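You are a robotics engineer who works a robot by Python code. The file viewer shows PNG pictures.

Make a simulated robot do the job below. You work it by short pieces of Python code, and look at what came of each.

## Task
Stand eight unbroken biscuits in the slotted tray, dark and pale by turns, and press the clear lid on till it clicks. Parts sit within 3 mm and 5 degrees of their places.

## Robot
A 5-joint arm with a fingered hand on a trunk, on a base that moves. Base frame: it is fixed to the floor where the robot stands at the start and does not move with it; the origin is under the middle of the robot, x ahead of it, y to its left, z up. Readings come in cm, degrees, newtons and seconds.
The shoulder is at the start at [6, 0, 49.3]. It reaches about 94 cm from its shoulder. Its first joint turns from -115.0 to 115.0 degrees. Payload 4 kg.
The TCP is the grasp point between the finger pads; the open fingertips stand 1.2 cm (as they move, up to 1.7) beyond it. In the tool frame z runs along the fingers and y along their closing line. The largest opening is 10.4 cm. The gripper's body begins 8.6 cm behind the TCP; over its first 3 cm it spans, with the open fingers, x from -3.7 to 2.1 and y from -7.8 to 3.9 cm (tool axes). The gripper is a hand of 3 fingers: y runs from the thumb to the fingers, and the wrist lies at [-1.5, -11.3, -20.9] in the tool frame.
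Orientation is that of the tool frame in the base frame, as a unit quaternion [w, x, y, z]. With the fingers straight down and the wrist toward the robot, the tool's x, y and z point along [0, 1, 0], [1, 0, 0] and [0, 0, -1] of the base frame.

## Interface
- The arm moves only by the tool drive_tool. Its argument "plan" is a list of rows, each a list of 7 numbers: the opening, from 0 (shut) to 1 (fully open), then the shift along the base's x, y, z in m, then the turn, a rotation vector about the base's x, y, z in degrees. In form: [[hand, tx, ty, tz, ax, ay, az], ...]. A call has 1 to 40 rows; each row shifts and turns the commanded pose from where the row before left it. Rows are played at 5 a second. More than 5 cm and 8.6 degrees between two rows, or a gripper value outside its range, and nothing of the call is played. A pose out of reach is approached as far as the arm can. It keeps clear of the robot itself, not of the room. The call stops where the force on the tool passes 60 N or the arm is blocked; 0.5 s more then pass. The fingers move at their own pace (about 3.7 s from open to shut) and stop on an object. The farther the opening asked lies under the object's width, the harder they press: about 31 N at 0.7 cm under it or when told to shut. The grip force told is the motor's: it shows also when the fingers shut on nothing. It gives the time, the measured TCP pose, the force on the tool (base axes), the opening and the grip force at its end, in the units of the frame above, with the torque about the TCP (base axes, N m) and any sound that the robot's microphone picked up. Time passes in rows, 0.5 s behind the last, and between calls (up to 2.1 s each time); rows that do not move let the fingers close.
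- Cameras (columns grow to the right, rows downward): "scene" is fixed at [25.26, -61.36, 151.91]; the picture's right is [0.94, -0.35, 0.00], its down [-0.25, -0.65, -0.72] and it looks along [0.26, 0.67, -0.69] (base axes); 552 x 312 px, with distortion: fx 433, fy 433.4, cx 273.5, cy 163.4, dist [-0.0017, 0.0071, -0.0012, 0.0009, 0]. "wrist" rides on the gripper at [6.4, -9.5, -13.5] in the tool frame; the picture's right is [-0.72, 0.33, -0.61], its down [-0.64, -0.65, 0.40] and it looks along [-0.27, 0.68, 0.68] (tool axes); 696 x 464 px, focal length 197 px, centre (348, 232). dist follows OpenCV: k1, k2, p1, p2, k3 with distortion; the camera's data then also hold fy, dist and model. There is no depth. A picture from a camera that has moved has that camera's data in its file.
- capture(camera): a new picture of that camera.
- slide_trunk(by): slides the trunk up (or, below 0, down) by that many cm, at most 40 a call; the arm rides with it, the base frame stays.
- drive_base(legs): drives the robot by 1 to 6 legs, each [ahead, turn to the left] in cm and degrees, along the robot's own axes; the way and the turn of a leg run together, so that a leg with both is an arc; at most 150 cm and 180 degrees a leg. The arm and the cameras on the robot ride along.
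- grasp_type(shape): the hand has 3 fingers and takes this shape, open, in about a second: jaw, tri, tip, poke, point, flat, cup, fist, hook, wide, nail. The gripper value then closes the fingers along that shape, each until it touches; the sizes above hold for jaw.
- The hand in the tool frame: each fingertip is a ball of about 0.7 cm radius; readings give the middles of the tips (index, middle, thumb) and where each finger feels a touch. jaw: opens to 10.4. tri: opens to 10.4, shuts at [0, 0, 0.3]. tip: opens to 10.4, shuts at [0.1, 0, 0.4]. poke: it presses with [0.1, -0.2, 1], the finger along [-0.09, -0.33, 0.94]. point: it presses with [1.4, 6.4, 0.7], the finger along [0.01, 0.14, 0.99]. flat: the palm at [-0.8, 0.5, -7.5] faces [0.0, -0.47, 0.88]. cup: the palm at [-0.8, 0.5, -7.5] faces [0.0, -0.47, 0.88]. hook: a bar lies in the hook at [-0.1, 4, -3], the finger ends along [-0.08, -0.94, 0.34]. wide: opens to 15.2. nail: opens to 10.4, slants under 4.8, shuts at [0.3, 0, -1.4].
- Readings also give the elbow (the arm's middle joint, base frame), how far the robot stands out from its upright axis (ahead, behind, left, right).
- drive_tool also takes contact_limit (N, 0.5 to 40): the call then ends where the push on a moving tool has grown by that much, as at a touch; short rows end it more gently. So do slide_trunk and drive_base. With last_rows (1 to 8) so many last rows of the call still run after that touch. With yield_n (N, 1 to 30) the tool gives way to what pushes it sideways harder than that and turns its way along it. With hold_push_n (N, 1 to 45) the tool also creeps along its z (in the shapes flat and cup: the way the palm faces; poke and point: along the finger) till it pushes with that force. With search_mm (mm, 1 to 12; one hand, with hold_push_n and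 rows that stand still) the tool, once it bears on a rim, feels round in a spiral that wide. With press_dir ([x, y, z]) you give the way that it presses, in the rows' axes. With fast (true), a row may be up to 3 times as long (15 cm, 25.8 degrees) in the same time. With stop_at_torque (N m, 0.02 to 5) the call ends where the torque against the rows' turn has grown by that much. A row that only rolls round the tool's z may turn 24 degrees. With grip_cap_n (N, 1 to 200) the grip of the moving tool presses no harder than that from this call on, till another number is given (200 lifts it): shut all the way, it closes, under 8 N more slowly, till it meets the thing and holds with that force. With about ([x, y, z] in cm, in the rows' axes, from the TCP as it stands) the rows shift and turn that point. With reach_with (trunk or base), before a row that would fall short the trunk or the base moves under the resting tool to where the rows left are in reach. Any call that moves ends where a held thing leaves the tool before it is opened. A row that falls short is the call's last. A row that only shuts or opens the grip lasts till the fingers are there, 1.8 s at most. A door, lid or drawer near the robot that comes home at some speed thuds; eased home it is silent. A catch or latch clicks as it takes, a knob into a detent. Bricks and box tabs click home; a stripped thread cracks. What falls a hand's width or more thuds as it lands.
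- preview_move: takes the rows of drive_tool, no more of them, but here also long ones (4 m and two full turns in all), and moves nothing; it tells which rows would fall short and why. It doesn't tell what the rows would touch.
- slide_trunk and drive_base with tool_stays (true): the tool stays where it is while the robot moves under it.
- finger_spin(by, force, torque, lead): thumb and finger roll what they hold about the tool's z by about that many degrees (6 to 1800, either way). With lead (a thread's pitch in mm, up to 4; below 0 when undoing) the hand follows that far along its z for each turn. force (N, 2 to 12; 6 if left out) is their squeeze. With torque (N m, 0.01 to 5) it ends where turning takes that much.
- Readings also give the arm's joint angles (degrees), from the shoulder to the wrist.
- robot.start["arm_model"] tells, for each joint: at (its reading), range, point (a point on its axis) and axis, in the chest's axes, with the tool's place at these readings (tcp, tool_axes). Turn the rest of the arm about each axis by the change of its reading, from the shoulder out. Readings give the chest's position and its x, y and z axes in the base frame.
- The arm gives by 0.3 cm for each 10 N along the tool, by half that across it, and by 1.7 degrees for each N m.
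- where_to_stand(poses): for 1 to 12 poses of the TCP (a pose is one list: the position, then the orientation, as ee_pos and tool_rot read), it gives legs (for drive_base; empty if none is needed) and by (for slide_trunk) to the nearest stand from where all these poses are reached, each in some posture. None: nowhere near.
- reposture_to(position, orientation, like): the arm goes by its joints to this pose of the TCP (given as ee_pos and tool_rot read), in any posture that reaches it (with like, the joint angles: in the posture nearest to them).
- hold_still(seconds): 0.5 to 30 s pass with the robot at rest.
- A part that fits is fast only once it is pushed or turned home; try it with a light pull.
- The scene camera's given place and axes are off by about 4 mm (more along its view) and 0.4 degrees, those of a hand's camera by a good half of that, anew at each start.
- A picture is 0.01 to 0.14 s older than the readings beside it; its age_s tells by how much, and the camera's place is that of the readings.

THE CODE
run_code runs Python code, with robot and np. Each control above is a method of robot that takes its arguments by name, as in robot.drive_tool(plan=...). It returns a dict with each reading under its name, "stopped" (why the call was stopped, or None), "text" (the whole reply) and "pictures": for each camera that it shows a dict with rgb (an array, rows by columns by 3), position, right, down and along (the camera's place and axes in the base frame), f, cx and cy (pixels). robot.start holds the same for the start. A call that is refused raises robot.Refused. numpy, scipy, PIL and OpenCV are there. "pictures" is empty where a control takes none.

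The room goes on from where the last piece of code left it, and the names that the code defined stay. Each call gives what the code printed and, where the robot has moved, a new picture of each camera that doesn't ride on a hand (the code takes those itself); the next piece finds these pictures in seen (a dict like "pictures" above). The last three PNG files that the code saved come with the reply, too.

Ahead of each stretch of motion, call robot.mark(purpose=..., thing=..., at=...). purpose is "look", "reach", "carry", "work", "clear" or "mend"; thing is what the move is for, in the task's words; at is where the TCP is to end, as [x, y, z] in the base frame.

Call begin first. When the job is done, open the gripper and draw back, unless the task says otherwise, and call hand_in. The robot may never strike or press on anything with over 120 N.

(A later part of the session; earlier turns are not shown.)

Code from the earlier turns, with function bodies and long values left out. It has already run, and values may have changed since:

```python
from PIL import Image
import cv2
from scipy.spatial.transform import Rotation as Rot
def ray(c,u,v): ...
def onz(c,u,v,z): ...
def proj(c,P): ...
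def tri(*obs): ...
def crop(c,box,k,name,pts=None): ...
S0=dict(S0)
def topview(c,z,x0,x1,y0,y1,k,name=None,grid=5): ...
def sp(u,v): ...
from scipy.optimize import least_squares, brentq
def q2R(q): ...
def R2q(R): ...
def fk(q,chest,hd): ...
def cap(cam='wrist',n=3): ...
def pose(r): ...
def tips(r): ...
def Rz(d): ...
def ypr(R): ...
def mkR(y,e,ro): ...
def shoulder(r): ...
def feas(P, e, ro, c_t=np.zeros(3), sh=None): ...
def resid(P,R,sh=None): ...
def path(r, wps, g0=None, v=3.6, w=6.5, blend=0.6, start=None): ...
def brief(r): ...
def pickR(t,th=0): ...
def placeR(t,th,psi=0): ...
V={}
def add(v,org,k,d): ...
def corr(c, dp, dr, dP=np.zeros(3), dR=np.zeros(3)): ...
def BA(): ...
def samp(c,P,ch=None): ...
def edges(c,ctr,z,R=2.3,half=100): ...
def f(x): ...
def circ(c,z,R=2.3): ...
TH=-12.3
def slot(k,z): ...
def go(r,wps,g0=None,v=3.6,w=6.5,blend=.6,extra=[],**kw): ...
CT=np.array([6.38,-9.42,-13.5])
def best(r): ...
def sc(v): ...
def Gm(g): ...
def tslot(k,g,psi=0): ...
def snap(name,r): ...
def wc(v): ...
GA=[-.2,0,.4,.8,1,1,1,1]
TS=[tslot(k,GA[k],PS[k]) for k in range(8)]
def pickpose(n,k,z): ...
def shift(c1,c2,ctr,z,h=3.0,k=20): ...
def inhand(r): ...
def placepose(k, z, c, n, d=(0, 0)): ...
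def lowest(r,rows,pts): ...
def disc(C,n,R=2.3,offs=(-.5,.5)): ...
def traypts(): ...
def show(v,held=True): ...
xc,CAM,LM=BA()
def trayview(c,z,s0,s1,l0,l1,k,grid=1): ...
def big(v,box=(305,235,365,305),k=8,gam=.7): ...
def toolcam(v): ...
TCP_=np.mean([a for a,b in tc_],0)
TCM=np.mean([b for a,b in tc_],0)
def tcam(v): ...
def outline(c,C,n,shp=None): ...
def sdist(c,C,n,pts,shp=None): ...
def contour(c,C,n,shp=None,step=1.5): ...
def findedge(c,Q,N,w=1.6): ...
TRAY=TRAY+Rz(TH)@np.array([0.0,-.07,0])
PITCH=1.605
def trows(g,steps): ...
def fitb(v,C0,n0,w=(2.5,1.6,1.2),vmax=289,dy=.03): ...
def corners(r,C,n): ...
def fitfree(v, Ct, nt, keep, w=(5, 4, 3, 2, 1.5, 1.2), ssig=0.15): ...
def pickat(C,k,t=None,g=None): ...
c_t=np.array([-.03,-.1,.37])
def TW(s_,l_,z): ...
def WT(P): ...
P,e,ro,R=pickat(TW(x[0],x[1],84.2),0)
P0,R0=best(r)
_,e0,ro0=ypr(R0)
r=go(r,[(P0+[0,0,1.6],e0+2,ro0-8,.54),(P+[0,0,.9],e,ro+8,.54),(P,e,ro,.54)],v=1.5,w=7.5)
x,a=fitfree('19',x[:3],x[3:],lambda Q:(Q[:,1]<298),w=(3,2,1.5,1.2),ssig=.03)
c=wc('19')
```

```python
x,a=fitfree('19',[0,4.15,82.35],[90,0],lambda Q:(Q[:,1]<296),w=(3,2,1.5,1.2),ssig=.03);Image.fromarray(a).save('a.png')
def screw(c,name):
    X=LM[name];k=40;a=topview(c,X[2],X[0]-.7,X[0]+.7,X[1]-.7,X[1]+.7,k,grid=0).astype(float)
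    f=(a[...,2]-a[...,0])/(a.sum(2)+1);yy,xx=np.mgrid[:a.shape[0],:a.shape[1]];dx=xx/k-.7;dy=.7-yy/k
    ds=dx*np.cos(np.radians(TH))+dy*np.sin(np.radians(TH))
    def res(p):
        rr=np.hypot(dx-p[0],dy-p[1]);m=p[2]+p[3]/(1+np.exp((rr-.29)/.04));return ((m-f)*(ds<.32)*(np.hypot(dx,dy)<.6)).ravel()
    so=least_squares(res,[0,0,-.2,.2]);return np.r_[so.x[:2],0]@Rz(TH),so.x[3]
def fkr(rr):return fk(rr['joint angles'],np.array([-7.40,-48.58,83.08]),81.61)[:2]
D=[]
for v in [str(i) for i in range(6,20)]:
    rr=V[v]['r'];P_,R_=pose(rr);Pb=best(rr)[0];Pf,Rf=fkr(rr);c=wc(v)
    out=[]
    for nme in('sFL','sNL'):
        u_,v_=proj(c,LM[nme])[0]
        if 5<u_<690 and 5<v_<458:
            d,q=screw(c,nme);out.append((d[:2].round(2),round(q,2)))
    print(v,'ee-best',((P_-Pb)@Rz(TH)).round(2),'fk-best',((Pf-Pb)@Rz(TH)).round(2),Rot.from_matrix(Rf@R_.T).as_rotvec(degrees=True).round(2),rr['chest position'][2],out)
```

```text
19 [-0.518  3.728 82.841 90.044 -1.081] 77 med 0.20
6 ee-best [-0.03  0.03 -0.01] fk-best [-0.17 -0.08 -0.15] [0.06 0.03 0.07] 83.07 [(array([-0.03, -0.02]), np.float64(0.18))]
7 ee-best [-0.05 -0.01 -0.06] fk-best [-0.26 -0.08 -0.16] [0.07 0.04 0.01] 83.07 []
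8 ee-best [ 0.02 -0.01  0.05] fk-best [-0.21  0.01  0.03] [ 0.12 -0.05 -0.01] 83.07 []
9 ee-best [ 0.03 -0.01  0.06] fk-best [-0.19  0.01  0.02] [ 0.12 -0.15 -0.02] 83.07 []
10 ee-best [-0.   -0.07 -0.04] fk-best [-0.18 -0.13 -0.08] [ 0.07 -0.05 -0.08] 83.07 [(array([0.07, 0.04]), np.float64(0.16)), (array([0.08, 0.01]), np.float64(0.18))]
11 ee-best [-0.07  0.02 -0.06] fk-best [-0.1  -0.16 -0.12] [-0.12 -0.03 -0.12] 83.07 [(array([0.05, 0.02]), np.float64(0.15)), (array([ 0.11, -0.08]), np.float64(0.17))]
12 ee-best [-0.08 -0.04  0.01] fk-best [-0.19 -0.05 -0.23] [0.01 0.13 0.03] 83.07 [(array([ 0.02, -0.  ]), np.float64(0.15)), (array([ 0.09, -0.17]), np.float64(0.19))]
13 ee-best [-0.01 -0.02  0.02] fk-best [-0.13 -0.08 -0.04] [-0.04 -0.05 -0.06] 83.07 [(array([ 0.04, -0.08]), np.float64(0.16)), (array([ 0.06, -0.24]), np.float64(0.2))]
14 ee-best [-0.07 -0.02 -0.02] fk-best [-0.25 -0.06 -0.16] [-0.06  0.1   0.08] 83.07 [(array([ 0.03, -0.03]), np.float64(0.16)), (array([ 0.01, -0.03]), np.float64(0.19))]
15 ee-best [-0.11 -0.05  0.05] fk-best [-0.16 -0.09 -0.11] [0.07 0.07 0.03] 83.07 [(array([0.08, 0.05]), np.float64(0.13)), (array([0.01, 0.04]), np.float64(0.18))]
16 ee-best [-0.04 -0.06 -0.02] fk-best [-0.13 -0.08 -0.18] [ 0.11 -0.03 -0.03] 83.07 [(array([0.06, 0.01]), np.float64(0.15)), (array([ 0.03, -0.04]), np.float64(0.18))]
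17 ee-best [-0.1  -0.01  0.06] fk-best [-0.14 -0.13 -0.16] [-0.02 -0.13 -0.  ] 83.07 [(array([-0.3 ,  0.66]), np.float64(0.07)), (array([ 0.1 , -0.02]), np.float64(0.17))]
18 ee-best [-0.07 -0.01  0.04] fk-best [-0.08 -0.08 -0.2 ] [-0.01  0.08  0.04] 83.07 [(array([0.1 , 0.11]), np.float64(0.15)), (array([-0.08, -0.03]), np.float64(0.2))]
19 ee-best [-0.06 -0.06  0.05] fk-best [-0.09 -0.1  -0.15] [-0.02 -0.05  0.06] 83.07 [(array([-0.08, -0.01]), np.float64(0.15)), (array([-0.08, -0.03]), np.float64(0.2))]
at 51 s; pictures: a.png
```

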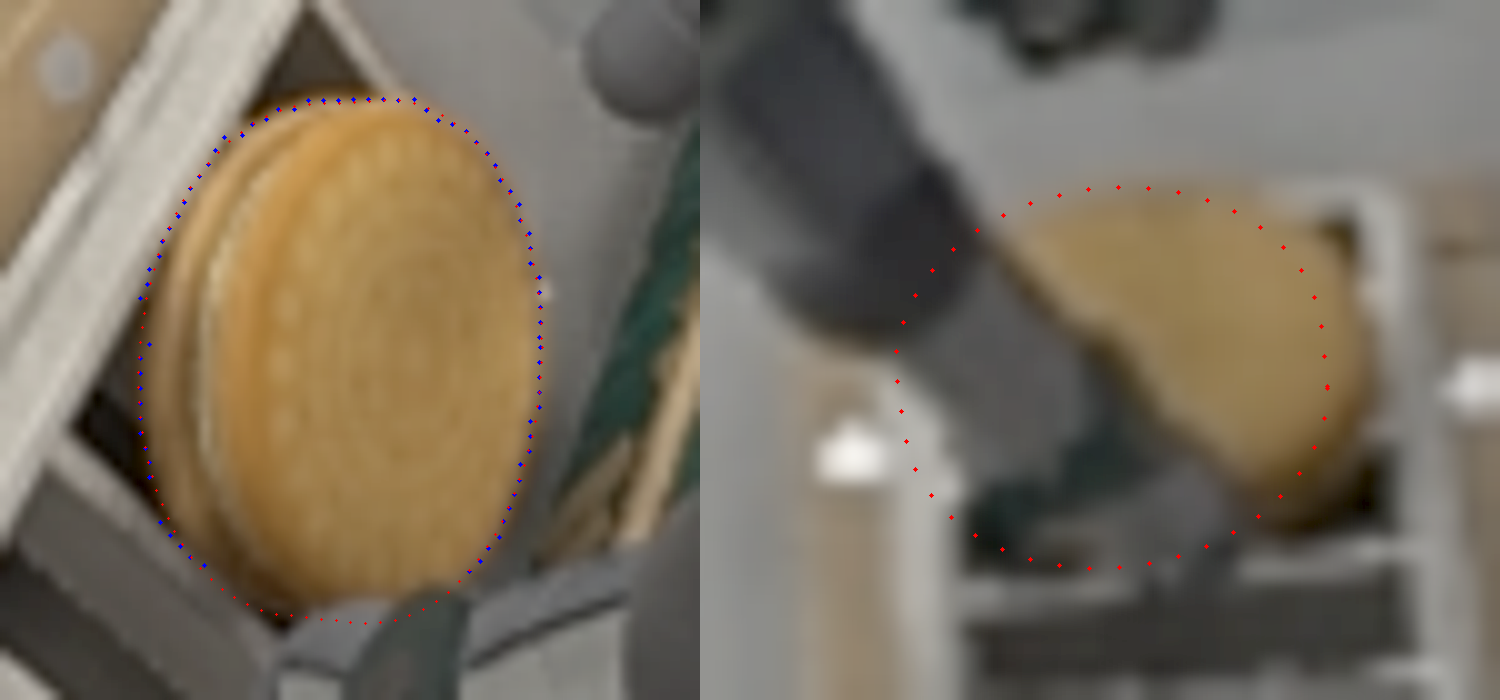

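```python
def jointfit(groups,shp0,free=True):
    # groups: list of (x0,[(cam,keep)],flat)
    def un(x):
        n=np.array([np.sin(np.radians(x[4])),np.cos(np.radians(x[3])),np.sin(np.radians(x[3]))]);n/=np.linalg.norm(n)
        return TW(*x[:3]),Rz(TH)@n
    X=np.r_[shp0[:2],np.ravel([g[0] for g in groups])]
    for ww in(2.5,1.8,1.3,1.2):
        PTS=[]
        for i,g in enumerate(groups):
            for c,keep in g[1]:
                Q,N=contour(c,*un(X[2+5*i:7+5*i]),[X[0],X[1],shp0[2]]);k=keep(Q);PTS.append((i,c,findedge(c,Q[k],N[k],ww)))
        def f(X):
            o=[sdist(c,*un(X[2+5*i:7+5*i]),pts,[X[0],X[1],shp0[2]])/.3 for i,c,pts in PTS]
            o=[np.sign(q)*np.sqrt(2*(np.sqrt(1+q*q)-1)) for q in o]
            o+=[np.array([X[5+5*i]-90,X[6+5*i]])*10 for i,g in enumerate(groups) if g[2]]
            if not free:o.append((X[:2]-shp0[:2])*1000)
            return np.concatenate(o)
        X=least_squares(f,X).x
    ims=[]
    for i,c,pts in PTS:
        C,n=un(X[2+5*i:7+5*i]);u_,v_=proj(c,C)[0].round().astype(int);h=32 if c['f']<300 else 16;k=256//h;box=(u_-h,v_-h,u_+h,v_+h)
        b=np.array(Image.fromarray(c['rgb']).crop(box).resize((512,512),Image.BICUBIC));b=(255*(b/255)**.7).astype(np.uint8)
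        for u_,v_ in pts:cv2.circle(b,(int((u_+.5-box[0])*k),int((v_+.5-box[1])*k)),2,(0,0,255),-1)
        for u_,v_ in contour(c,C,n,[X[0],X[1],shp0[2]])[0]:cv2.circle(b,(int((u_+.5-box[0])*k),int((v_+.5-box[1])*k)),1,(255,0,0),-1)
        ims.append(b)
    return X,ims
allk=lambda Q:Q[:,0]>-1
X,ims=jointfit([([0,4.1,82.42,90,0],[(wc('18'),lambda Q:(Q[:,1]<296)&(Q[:,0]+.4*(Q[:,1]-268)<360)&~((Q[:,1]>290)&(Q[:,0]>328))),(wc('19'),lambda Q:Q[:,1]<296),(sc('19'),lambda Q:(Q[:,0]-229)>(Q[:,1]-201)*1.0)],False),
  ([*WT([51.0,4.15,0])[:2],80.98,90,0],[(wc('7'),lambda Q:Q[:,1]<297),(wc('6'),allk),(corr(S0,xc[6:9],xc[9:12]),allk)],True)],[2.15,.4,.15])
print(X);Image.fromarray(np.vstack([np.hstack(ims[:3]),np.hstack(ims[3:])])).save('a.png')
for ctr in [(53,-1.2),(51,0.3)]:
    g=np.array([[ctr[0]+a,ctr[1]+b] for a in np.arange(-2,2,.1) for b in np.arange(-1,1,.1)])
    for pair in [('5','6'),('S','6')]:
        zs=np.arange(79,81.2,.02);scs=[np.corrcoef(samp(CAM[pair[0]],np.c_[g,np.full(len(g),z)])[:,0],samp(CAM[pair[1]],np.c_[g,np.full(len(g),z)])[:,0])[0,1] for z in zs]
        print(ctr,pair,zs[np.argmax(scs)],max(scs))
```

```text
[ 2.151  0.334 -0.138  3.994 82.493 91.723 -2.836 10.447 13.469 81.253 89.98   0.005]
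(53, -1.2) ('5', '6') 80.5399999999997 0.9692179945043382
(53, -1.2) ('S', '6') 80.43999999999971 0.8755427211906021
(51, 0.3) ('5', '6') 80.9999999999996 0.9318406161159773
(51, 0.3) ('S', '6') 80.9799999999996 0.8181669293936341
at 51 s; pictures: a.png
```

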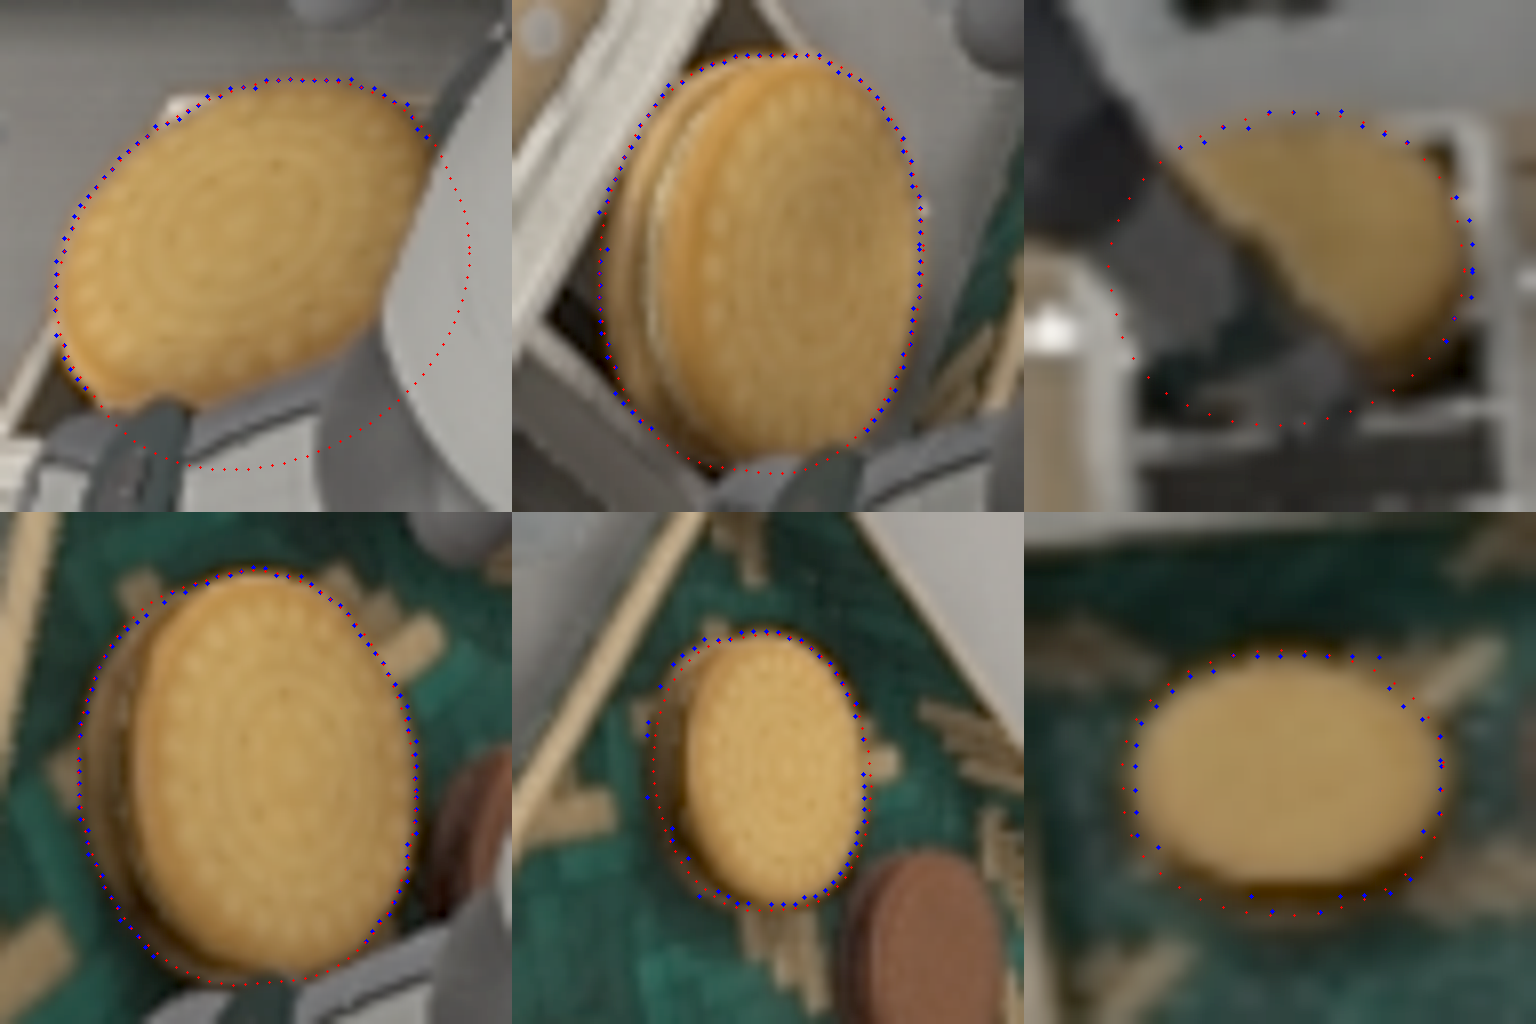

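```python
vs=[str(i) for i in range(6,20)]
CT2=np.mean([pose(V[v]['r'])[1].T@(V[v]['w0']['position']-pose(V[v]['r'])[0]) for v in V],0);print(CT2)
FKO=np.mean([fkr(V[v]['r'])[0]-(pose(V[v]['r'])[0]+V[v]['w0']['position']-pose(V[v]['r'])[1]@CT2)/2 for v in vs],0);print(FKO)
FKR=np.mean([Rot.from_matrix(fkr(V[v]['r'])[1]@pose(V[v]['r'])[1].T).as_rotvec() for v in vs],0)
TCP_=TCP_+CT2-CT;CT=CT2;USEFK=True
def best(r):
    P,R=pose(r)
    if 'cam' not in r: r['cam']=robot.capture(camera='wrist')['pictures']['wrist']['position']
    if USEFK:
        Pf,Rf=fkr(r);R=Rot.from_rotvec((Rot.from_matrix(Rf@R.T).as_rotvec()-FKR)/2).as_matrix()@R
        return (P+r['cam']-R@CT+Pf-FKO)/3,R
    return (P+r['cam']-R@CT)/2,R
def wc(v):
    P,R=best(V[v]['r']);M=R@TCM
    return dict(position=P+R@TCP_,right=M[:,0],down=M[:,1],along=M[:,2],f=197.,cx=347.5,cy=231.5,rgb=V[v]['w']['rgb'])
def tips(r):
    P,R=best(r);return P+np.array(r['fingertips'])@R.T
for v in ['10','11','12','13','14','15','16','19']:print(v,[screw(wc(v),s_)[0][:2].round(2) for s_ in('sFL','sNL')])
SHP=[2.12,.36,.15]
P,e,ro,R=pickat(TW(-.17,3.97,82.74),0,t=26,g=0)
r=go(r,[(P+[0,0,.7],e,ro,.54),(P,e,ro,.54)],v=.4,contact_limit=3);print(WT(tips(r)));snap('20',r)
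x,a=fitfree('20',[-.1,4,82.47],[90,0],lambda Q:(Q[:,1]<292),w=(2,1.5,1.2),ssig=.001);Image.fromarray(a).save('a.png')
```

```text
[  6.384  -9.343 -13.462]
[-0.143 -0.024 -0.132]
10 [array([0.1 , 0.03]), array([ 0.1, -0. ])]
11 [array([0.05, 0.02]), array([ 0.11, -0.07])]
12 [array([ 0.05, -0.03]), array([ 0.11, -0.15])]
13 [array([ 0.07, -0.05]), array([ 0.09, -0.23])]
14 [array([ 0.05, -0.01]), array([ 0.04, -0.01])]
15 [array([0.09, 0.  ]), array([0.03, 0.01])]
16 [array([ 0.09, -0.03]), array([ 0.07, -0.05])]
19 [array([-0.07, -0.03]), array([-0.07, -0.02])]
t 52.6 P [38.34 -2.78 83.14] ypr [ 42.679  45.788 -39.056] F [-0.5, 0.4, 0.4] M [-0.03, 0.0, -0.02] open 5.74 ff 0.1 tips [[-0.06, 3.54, 0.39], [-0.87, -0.42, -4.7], [0.04, -3.52, 0.3]] stop None res -0.08
  > touch: [-, -, [0.39, -4.02, 1.18]]
  > joints allow a turn about the tool's z of: [0.0, 0.0]
[[ 0.229  7.617 82.84 ]
 [-1.609  3.795 87.766]
 [-0.49   0.592 82.874]]
20 [-0.1    4.063 82.388 91.03  -3.246] 73 med 0.27
at 53 s; pictures: scene, a.png
```

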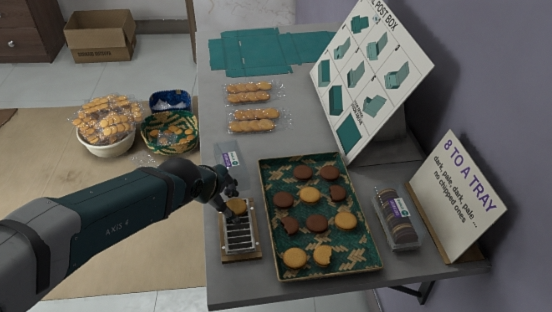

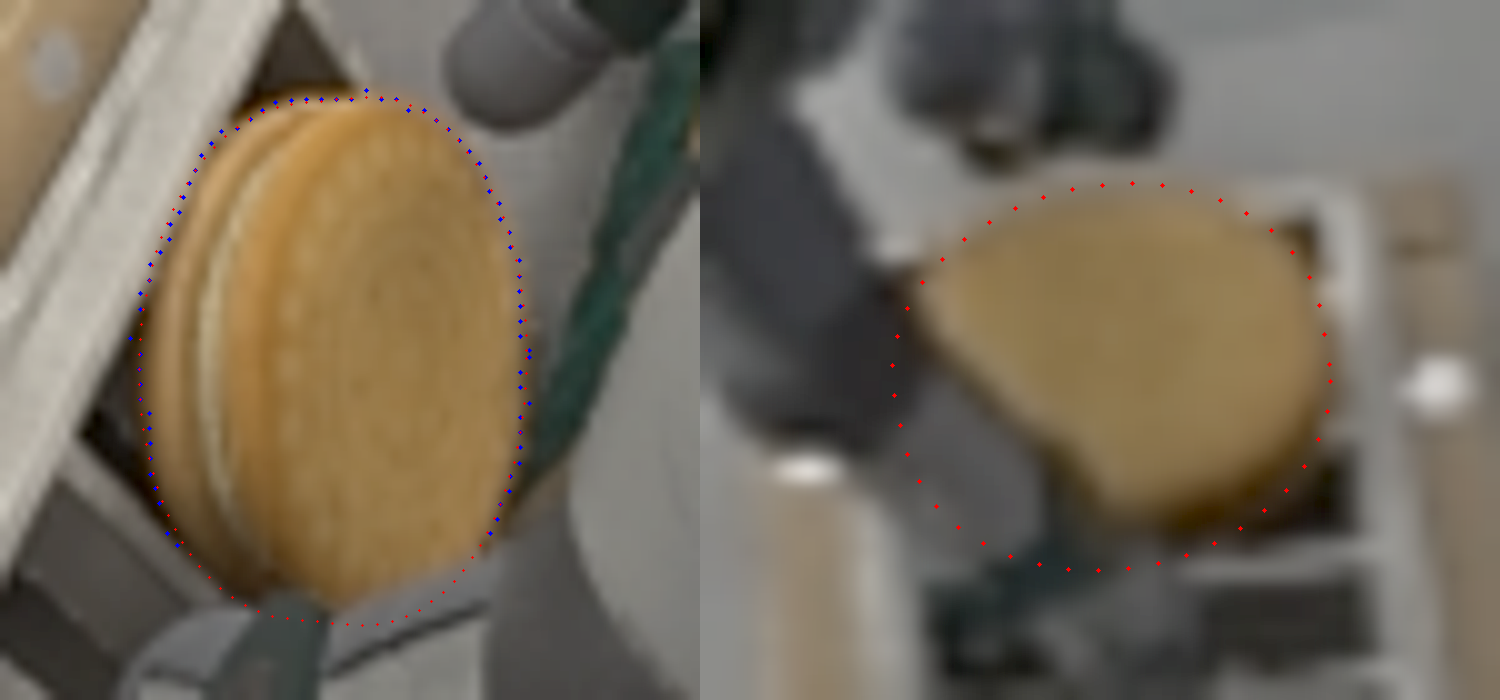

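```python
r=robot.drive_tool(plan=trows(.47,[(0,0.03,0),(0,0,-.08),(0,0,-.08)])+trows(.3,[(0,0,0),(0,0,0)]),grip_cap_n=7);brief(r);snap('21',r);print(WT(tips(r)))
ZMID=82.42;HC,HN=inhand(r);print(HC,HN)
C,n,a=fitb('21',HC,HN);Image.fromarray(a).save('a.png');print(C,n)
```

```text
t 54.8 P [38.32 -2.91 83.17] ypr [ 42.776  45.701 -38.956] F [0.5, -0.8, 0.9] M [0.03, -0.03, 0.0] open 4.16 ff 6.6 tips [[-0.08, 2.69, 0.39], [-0.87, -0.4, -5.45], [0.04, -2.93, 0.23]] stop None res -0.32
  > mean force: [0.02, -1.28, 0.36]
  > touch: [[0.1, 2.33, 0.57], -, [0.04, -2.41, 0.31]]
  > joints allow a turn about the tool's z of: [0.0, 0.0]
[[ 0.163  6.651 82.785]
 [-1.951  3.714 88.37 ]
 [-0.487  1.065 82.863]]
[ 0.142 -0.101  0.681] [ 0.44  -0.002  0.898]
21 du,dn,tilt_u,tilt_y [ 0.129 -0.254 -1.9   -0.419] n 67 med 0.18 | tray [-0.271  3.898 82.674] [ 0.032 -0.01  -0.999]
[ 0.146 -0.09   0.395] [ 0.41  -0.01   0.912]
at 55 s; pictures: scene, a.png
```

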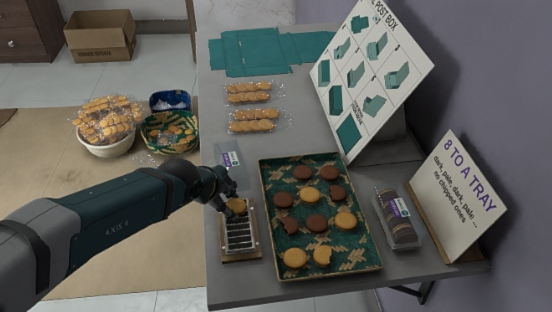

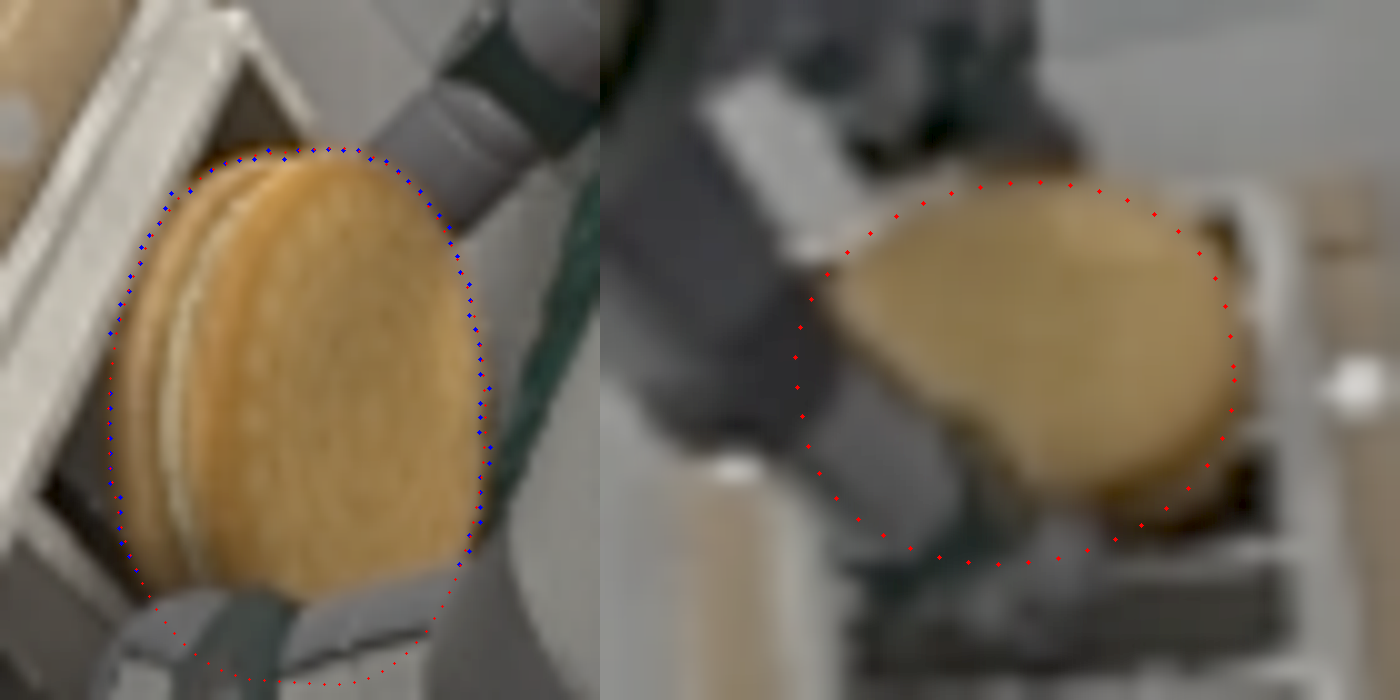

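```python
def fuse(C0,n0,C,n,wk=.3,wt=.6):
    u0=np.cross([0,1,0],n0);u0/=np.linalg.norm(u0)
    d=C0-TCP_;weak=(d@u0)*u0+(d@n0)*n0;weak/=np.linalg.norm(weak)
    C2=C-(1-wk)*((C-C0)@weak)*weak;n2=n0+wt*(n-n0);return C2,n2/np.linalg.norm(n2)
u0=np.cross([0,1,0],HN);PRI=(HC-.08*u0,HN.copy())
HC,HN=fuse(*PRI,C,n);print(HC,HN)
P,e,ro,R=placepose(0,85.0,HC,HN,d=(.04,-.1));print(P,e,ro,'psi',-np.degrees(np.arcsin(R[2,1])))
P0,R0=best(r);_,e0,ro0=ypr(R0)
robot.mark(purpose='mend',thing='first pale biscuit',at=[float(a) for a in P-[0,0,2.1]])
r=go(r,[(P0+[0,0,1.8],e0,ro0,.3),(P+[0,0,.7],e,ro,.3),(P,e,ro,.3)],v=1.2,w=7,extra=trows(.3,[(0,0,0)]));snap('22',r)
C,n,a=fitb('22',HC,HN);corners(r,C,n);HC,HN=fuse(*PRI,C,n);corners(r,HC,HN);Image.fromarray(a).save('a.png')
print([screw(wc('22'),s_)[0][:2].round(2) for s_ in('sFL','sNL')])
Image.fromarray(trayview(wc('22'),81.85,-4.5,3.5,-6.5,8.5,60)).save('b.png')
```

```text
[ 0.054 -0.09   0.602] [ 0.422 -0.007  0.907]
[38.993 -2.11  85.202] 20.89947275742819 75.9013191327536 psi 1.8896870076125178
t 59.7 P [39.01 -1.89 85.19] ypr [38.401 21.35  75.964] F [-0.6, 0.3, -0.3] M [0.02, -0.01, -0.05] open 4.15 ff 7.1 tips [[-0.08, 2.69, 0.39], [-0.88, -0.32, -5.77], [0.04, -2.93, 0.23]] stop None res -0.21
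  > touch: [[-0.01, 2.24, 0.43], -, [-0.08, -2.31, 0.31]]
  > joints allow a turn about the tool's z of: [0.0, 0.0]
22 du,dn,tilt_u,tilt_y [ 0.168 -0.135 -0.359 -0.234] n 69 med 0.20 | tray [-0.006  5.601 85.135] [-0.008  1.    -0.013]
bottom [-0.006  5.573 82.856] near [-0.002  5.023 82.862] far [-0.011  6.123 82.849] tips [ 2.763  5.477 84.826 -2.846  5.402 85.226]
bottom [-0.013  5.739 82.689] near [-0.01   5.189 82.691] far [-0.015  6.289 82.688] tips [ 2.763  5.477 84.826 -2.846  5.402 85.226]
[array([0.06, 0.03]), array([ 0.12, -0.08])]
at 60 s; pictures: scene, a.png, b.png
```

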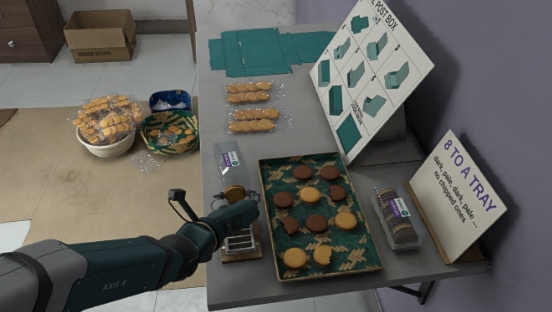

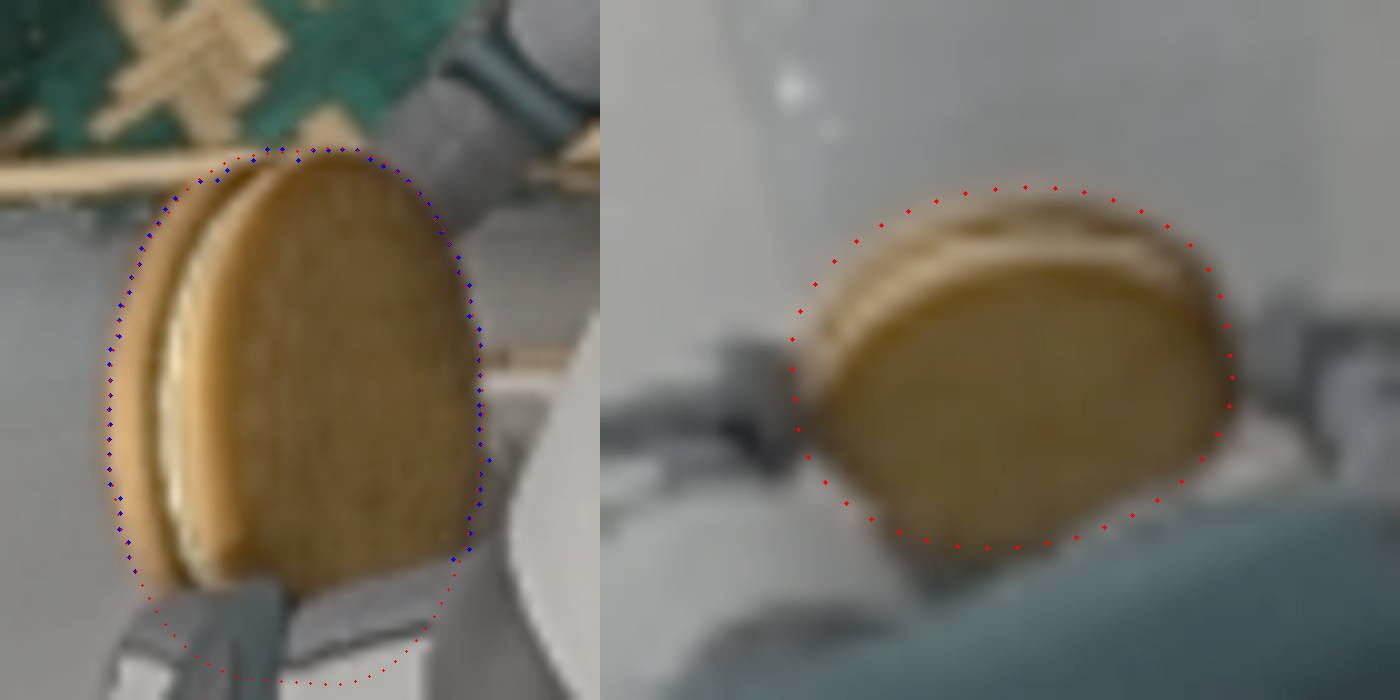

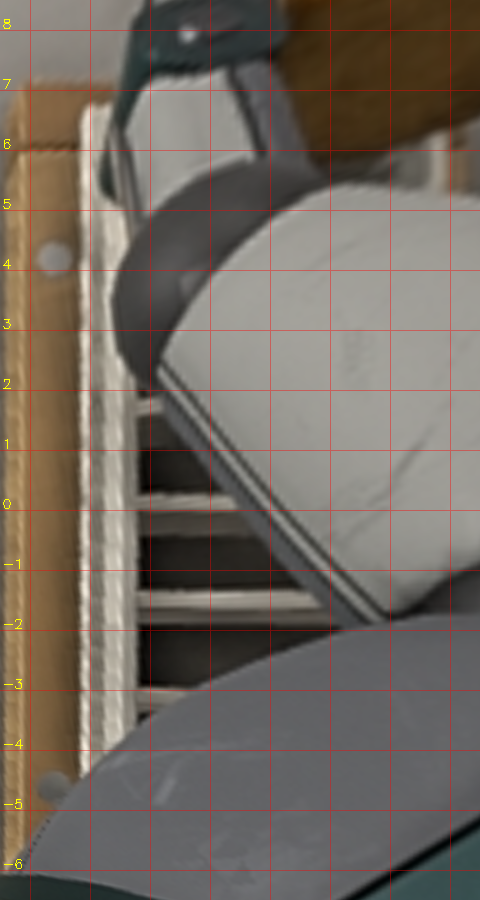

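```python
def divoff(v):
    # where the dividers' tops show along the tray, against the model
    c=wc(v);ls=np.arange(-.8,.8,.02);out={}
    for i in range(7):
        l0=(3-i)*PITCH
        I=np.mean([samp(c,np.array([TW(s_,l0+l_,81.8) for l_ in ls])).mean(1) for s_ in(-1.8,-1.6,-1.4)],0)
        j=25+I[25:55].argmax();hi=I[j];lo1=I[max(0,j-16)];lo2=I[min(79,j+16)]
        if hi-max(lo1,lo2)<25:continue
        a=j
        while I[a]>(hi+lo1)/2:a-=1
        b=j
        while I[b]>(hi+lo2)/2:b+=1
        out[i+1]=(round(float(ls[a]+ls[b])/2,2),round(float(ls[b]-ls[a]),2))
    return out
for v in ['6','10','11','12','13','14','15','16','22']:print(v,divoff(v))
r=robot.drive_tool(plan=trows(.3,[(0.02,0,-.15),(0.02,0,-.2),(0.02,0,-.15),(0,0,0)]));brief(r);snap('23',r)
C,n,a=fitb('23',HC,HN);corners(r,C,n);HC,HN=fuse(*PRI,C,n);corners(r,HC,HN);Image.fromarray(a).save('a.png');print(divoff('23'))
```

```text
6 {1: (0.05, 0.3), 2: (0.05, 0.3), 3: (0.04, 0.28), 4: (0.04, 0.28), 5: (0.04, 0.36), 6: (0.09, 0.46), 7: (-0.02, 0.28)}
10 {4: (0.05, 0.26), 5: (0.06, 0.24), 6: (0.07, 0.22)}
11 {4: (0.1, 0.28), 5: (0.08, 0.28)}
12 {4: (0.07, 0.26), 5: (0.09, 0.22), 6: (0.12, 0.16)}
13 {5: (0.06, 0.28)}
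14 {5: (0.13, 0.26), 6: (0.11, 0.26)}
15 {5: (0.14, 0.24), 6: (0.14, 0.2)}
16 {}
22 {4: (0.15, 0.3), 5: (0.14, 0.28)}
t 60.6 P [38.88 -1.87 84.65] ypr [38.328 21.51  76.028] F [-0.1, -0.1, -1.0] M [-0.01, -0.02, -0.01] open 4.08 ff 6.9 tips [[-0.08, 2.69, 0.39], [-0.88, -0.32, -5.77], [0.09, -2.94, 0.35]] stop None res 0.05
  > touch: [[0.14, 2.33, 0.36], -, [0.1, -2.26, 0.28]]
  > joints allow a turn about the tool's z of: [0.0, 0.0]
23 du,dn,tilt_u,tilt_y [ 0.203 -0.153 -0.174 -0.138] n 69 med 0.18 | tray [ 0.036  5.538 84.639] [-0.005  1.    -0.006]
bottom [ 0.036  5.525 82.359] near [ 0.039  4.975 82.363] far [ 0.033  6.075 82.356] tips [ 2.808  5.419 84.289 -2.81   5.484 84.691]
bottom [ 0.029  5.7   82.175] near [ 0.03   5.15  82.174] far [ 0.028  6.25  82.175] tips [ 2.808  5.419 84.289 -2.81   5.484 84.691]
{4: (0.09, 0.26)}
at 61 s; pictures: scene, a.png
```

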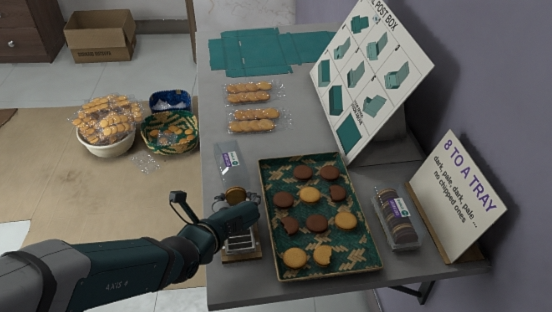

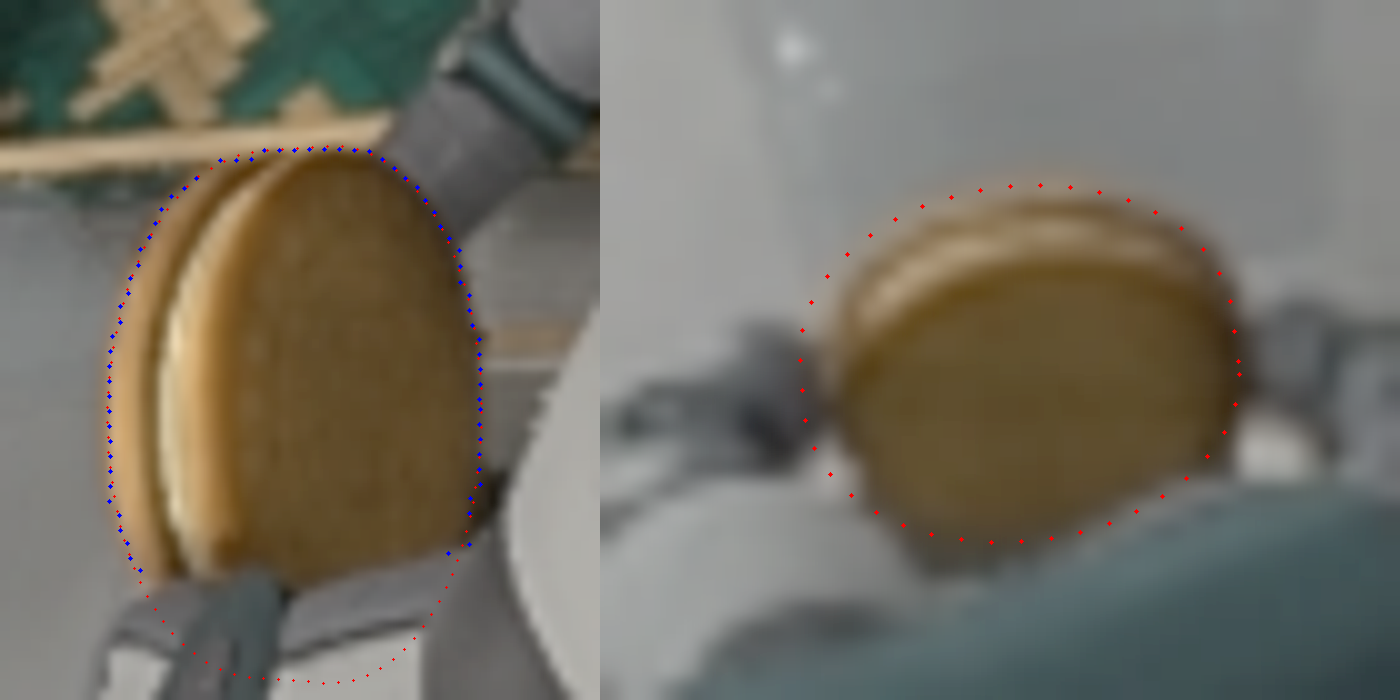

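```python
r=robot.drive_tool(plan=trows(.3,[(0,0,-.15)]*5),contact_limit=3);brief(r);snap('24',r)
C,n,a=fitb('24',HC,HN);corners(r,C,n);HC,HN=fuse(*PRI,C,n);corners(r,HC,HN);Image.fromarray(a).save('a.png');print(divoff('24'))
```

```text
t 61.9 P [39.15 -2.14 84.57] ypr [38.248 21.316 76.027] F [0.3, -0.5, 2.3] M [0.03, -0.03, 0.02] open 3.95 ff 6.8 tips [[-0.08, 2.69, 0.39], [-0.88, -0.32, -5.77], [0.09, -2.94, 0.35]] stop stopped in row 4: the force on the tool changed by as much as was asked; the commanded pose now lies on the row's line, as far along as the tool got res -0.38
  > touch: [[0.07, 2.33, 0.4], -, [0.19, -2.37, 0.32]]
  > joints allow a turn about the tool's z of: [0.0, 0.0]
  > stopped in row 4: the force on the tool changed by as much as was asked; the commanded pose now lies on the row's line, as far along as the tool got
24 du,dn,tilt_u,tilt_y [ 0.267 -0.154  2.42   0.33 ] n 69 med 0.20 | tray [ 0.126  5.445 84.625] [0.006 0.999 0.044]
bottom [ 0.127  5.546 82.348] near [ 0.123  4.996 82.323] far [ 0.13   6.095 82.372] tips [ 2.896  5.321 84.198 -2.723  5.389 84.59 ]
bottom [ 0.118  5.703 82.13 ] near [ 0.116  5.153 82.113] far [ 0.121  6.253 82.148] tips [ 2.896  5.321 84.198 -2.723  5.389 84.59 ]
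{4: (0.08, 0.24), 5: (0.06, 0.28)}
at 62 s; pictures: scene, a.png
```

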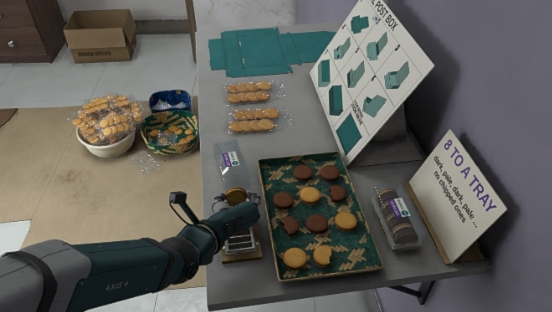

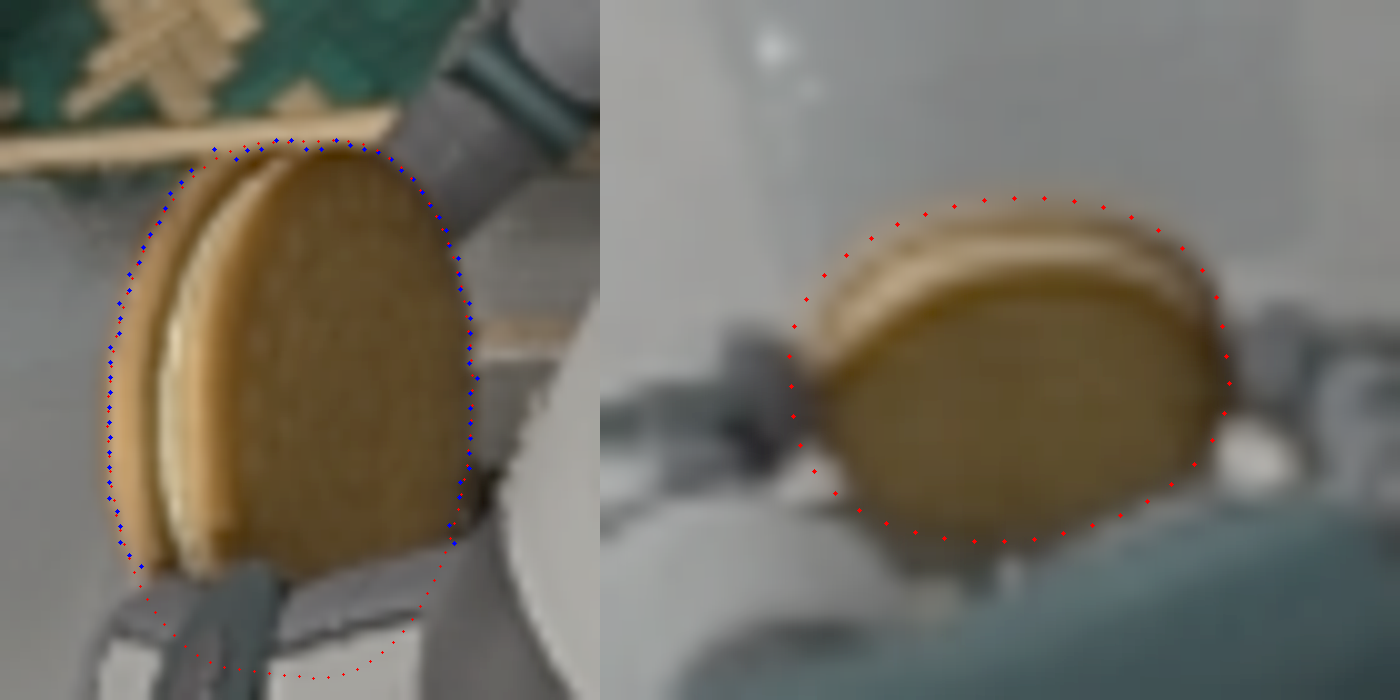

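```python
def chk(v,save='a.png'):
    global HC,HN
    rr=V[v]['r'];C,n,a=fitb(v,HC,HN);HC,HN=fuse(*PRI,C,n,wt=.8);Image.fromarray(a).save(save)
    d=divoff(v);o=[q[0] for q in d.values() if .2<q[1]<.33];o=np.mean(o) if o else .09
    P_,R_=best(rr);out=[]
    for C_,n_ in((C,n),(HC,HN)):
        c=WT(P_+R_@C_);m=Rz(-TH)@R_@n_;dd=np.array([0,0,-1.])+m*m[2];dd/=np.linalg.norm(dd);out.append(c+2.28*dd-[0,o,0])
    print('  div',d,'bottom raw',out[0],'fused',out[1],'tips',(WT(tips(rr))[[0,2]]-[0,o,0]).ravel());return out[1]
r=robot.drive_tool(plan=trows(.3,[(0,0,.18),(-.02,-.09,0),(-.02,-.08,0),(0,0,0)]));brief(r);snap('25',r);b=chk('25')
```

```text
t 63.2 P [39.02 -2.01 84.62] ypr [38.244 21.51  75.924] F [0.5, 0.8, 0.5] M [0.0, -0.01, -0.01] open 4.05 ff 7.1 tips [[0.04, 2.79, 0.45], [-0.88, -0.32, -5.77], [-0.08, -2.84, 0.28]] stop None res -0.11
  > touch: [[-0.07, 2.26, 0.32], -, [-0.09, -2.31, 0.36]]
  > joints allow a turn about the tool's z of: [0.0, 0.0]
25 du,dn,tilt_u,tilt_y [-0.004 -0.176 -3.245 -1.248] n 69 med 0.13 | tray [ 0.133  5.509 84.556] [-0.019  1.    -0.025]
  div {4: (0.21, 0.26), 5: (0.18, 0.24), 6: (0.23, 0.14)} bottom raw [ 0.134  5.257 82.277] fused [ 0.129  5.379 82.154] tips [ 2.915  5.288 84.437 -2.713  5.112 84.622]
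at 63 s; pictures: scene, a.png
```

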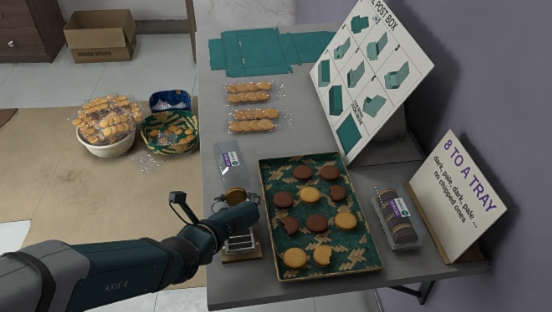

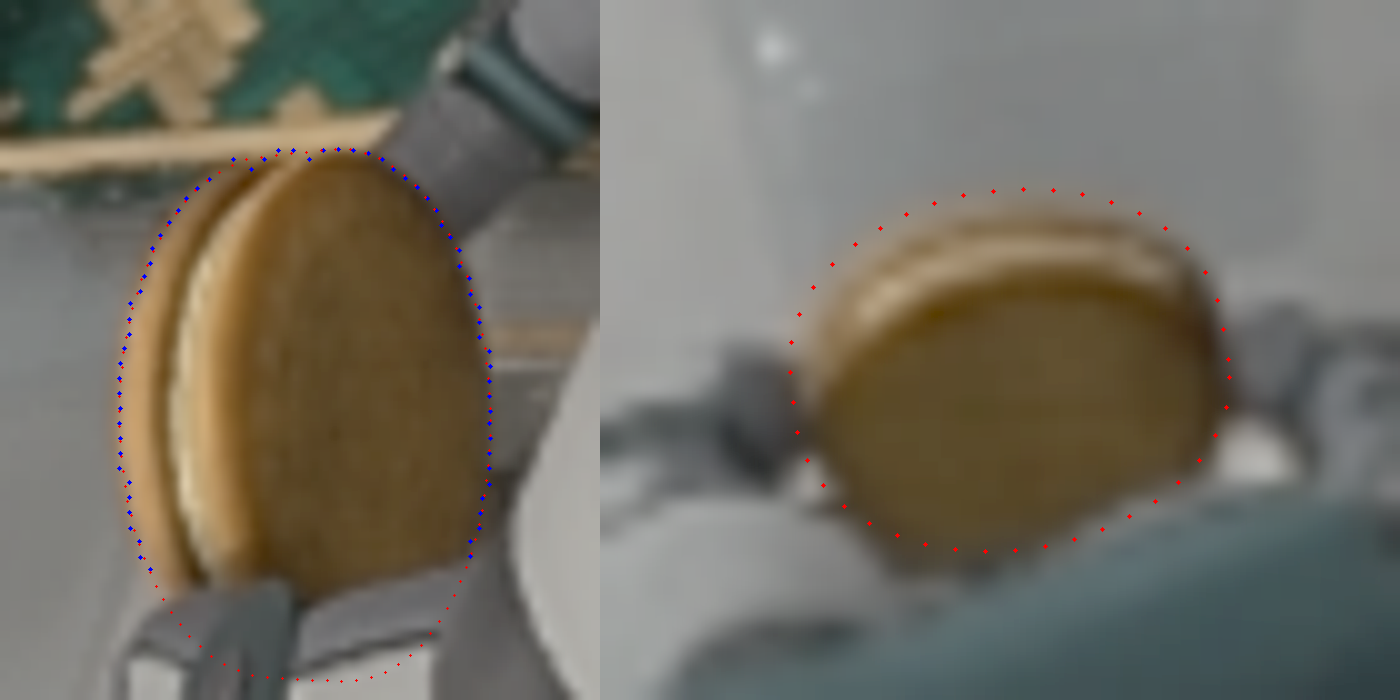

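```python
r=robot.drive_tool(plan=trows(.3,[(0,0.02,-.14),(0,0.05,-.14),(0,0.04,-.14),(0,0.02,-.14),(0,0,-.14)]),contact_limit=3);brief(r);snap('26',r);b=chk('26')
```

```text
t 64.7 P [38.96 -1.87 84.07] ypr [38.288 21.413 76.028] F [0.7, 0.4, 0.5] M [0.02, 0.03, 0.02] open 4.05 ff 7.1 tips [[0.04, 2.79, 0.45], [-0.88, -0.32, -5.77], [-0.08, -2.84, 0.28]] stop None res 0.04
  > touch: [[-0.1, 2.42, 0.38], -, [0.06, -2.23, 0.29]]
  > joints allow a turn about the tool's z of: [0.0, 0.0]
26 du,dn,tilt_u,tilt_y [ 0.101 -0.099 -0.706 -0.23 ] n 64 med 0.16 | tray [ 0.125  5.59  83.966] [-0.02   0.999 -0.028]
  div {4: (0.17, 0.26), 5: (0.17, 0.26)} bottom raw [ 0.127  5.356 81.687] fused [ 0.122  5.471 81.575] tips [ 2.908  5.388 83.865 -2.719  5.208 84.054]
at 65 s; pictures: scene, a.png
```

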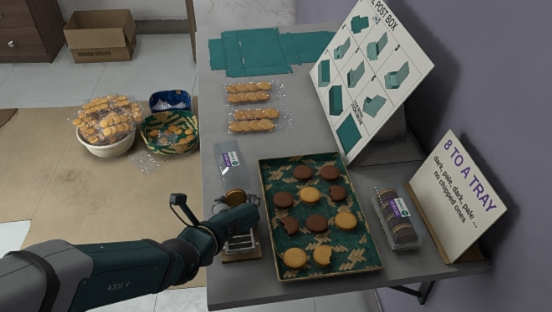

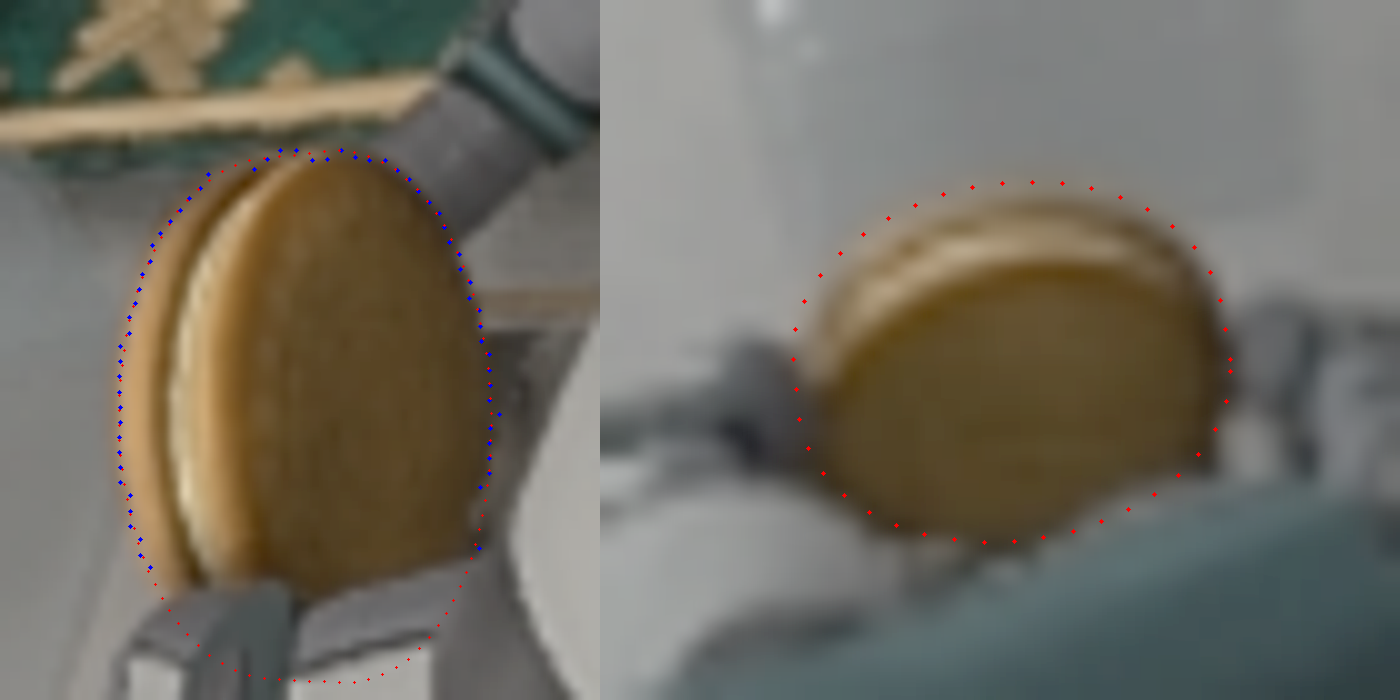

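```python
r=robot.drive_tool(plan=trows(.3,[(-.02,0,-.2),(-.02,-.02,-.25),(-.02,-.02,-.25),(0,0,-.25),(0,0,-.15),(0,0,-.08)]),contact_limit=3.5);brief(r);snap('27',r);b=chk('27')
if b[2]<80.8:
    robot.mark(purpose='clear',thing='first pale biscuit',at=r['ee_pos'])
    r=robot.drive_tool(plan=trows(.52,[(0,0,0)]));brief(r);snap('28',r)
    x,a=fitfree('28',[0.07,5.6,82.5],[0,0],lambda Q:(Q[:,1]<292)&((Q[:,0]<340)|(Q[:,1]<256)),w=(3,2,1.5,1.2),ssig=.001);Image.fromarray(a).save('b.png')
```

```text
t 66.2 P [39.   -1.93 83.02] ypr [38.204 21.414 75.924] F [1.1, -0.4, 2.6] M [-0.04, -0.06, 0.0] open 4.05 ff 6.8 tips [[0.05, 2.73, 0.42], [-0.88, -0.32, -5.77], [-0.02, -2.91, 0.19]] stop None res 0.06
  > touch: [[-0.1, 2.34, 0.54], -, [0.03, -2.28, 0.28]]
  > joints allow a turn about the tool's z of: [0.0, 0.0]
27 du,dn,tilt_u,tilt_y [ 0.174 -0.135 -2.177 -0.114] n 55 med 0.25 | tray [ 0.049  5.485 82.897] [-0.019  0.998 -0.059]
  div {} bottom raw [ 0.052  5.262 80.621] fused [ 0.045  5.422 80.469] tips [ 2.836  5.375 82.756 -2.8    5.164 83.01 ]
t 67.5 P [38.94 -2.03 82.94] ypr [38.232 21.35  75.756] F [0.2, 1.0, 1.4] M [-0.02, -0.01, 0.01] open 5.5 ff 0.1 tips [[-0.03, 3.43, 0.36], [-0.91, -0.39, -4.63], [0.02, -3.57, 0.31]] stop None res -0.04
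  > mean force: [0.19, -0.21, 1.32]
  > touch: [-, [-1.91, 2.61, -2.68], -]
  > joints allow a turn about the tool's z of: [0.0, 0.0]
28 [ 0.07   5.321 82.87  -4.391 -0.775] 51 med 0.26
at 67 s; pictures: scene, a.png, b.png
```

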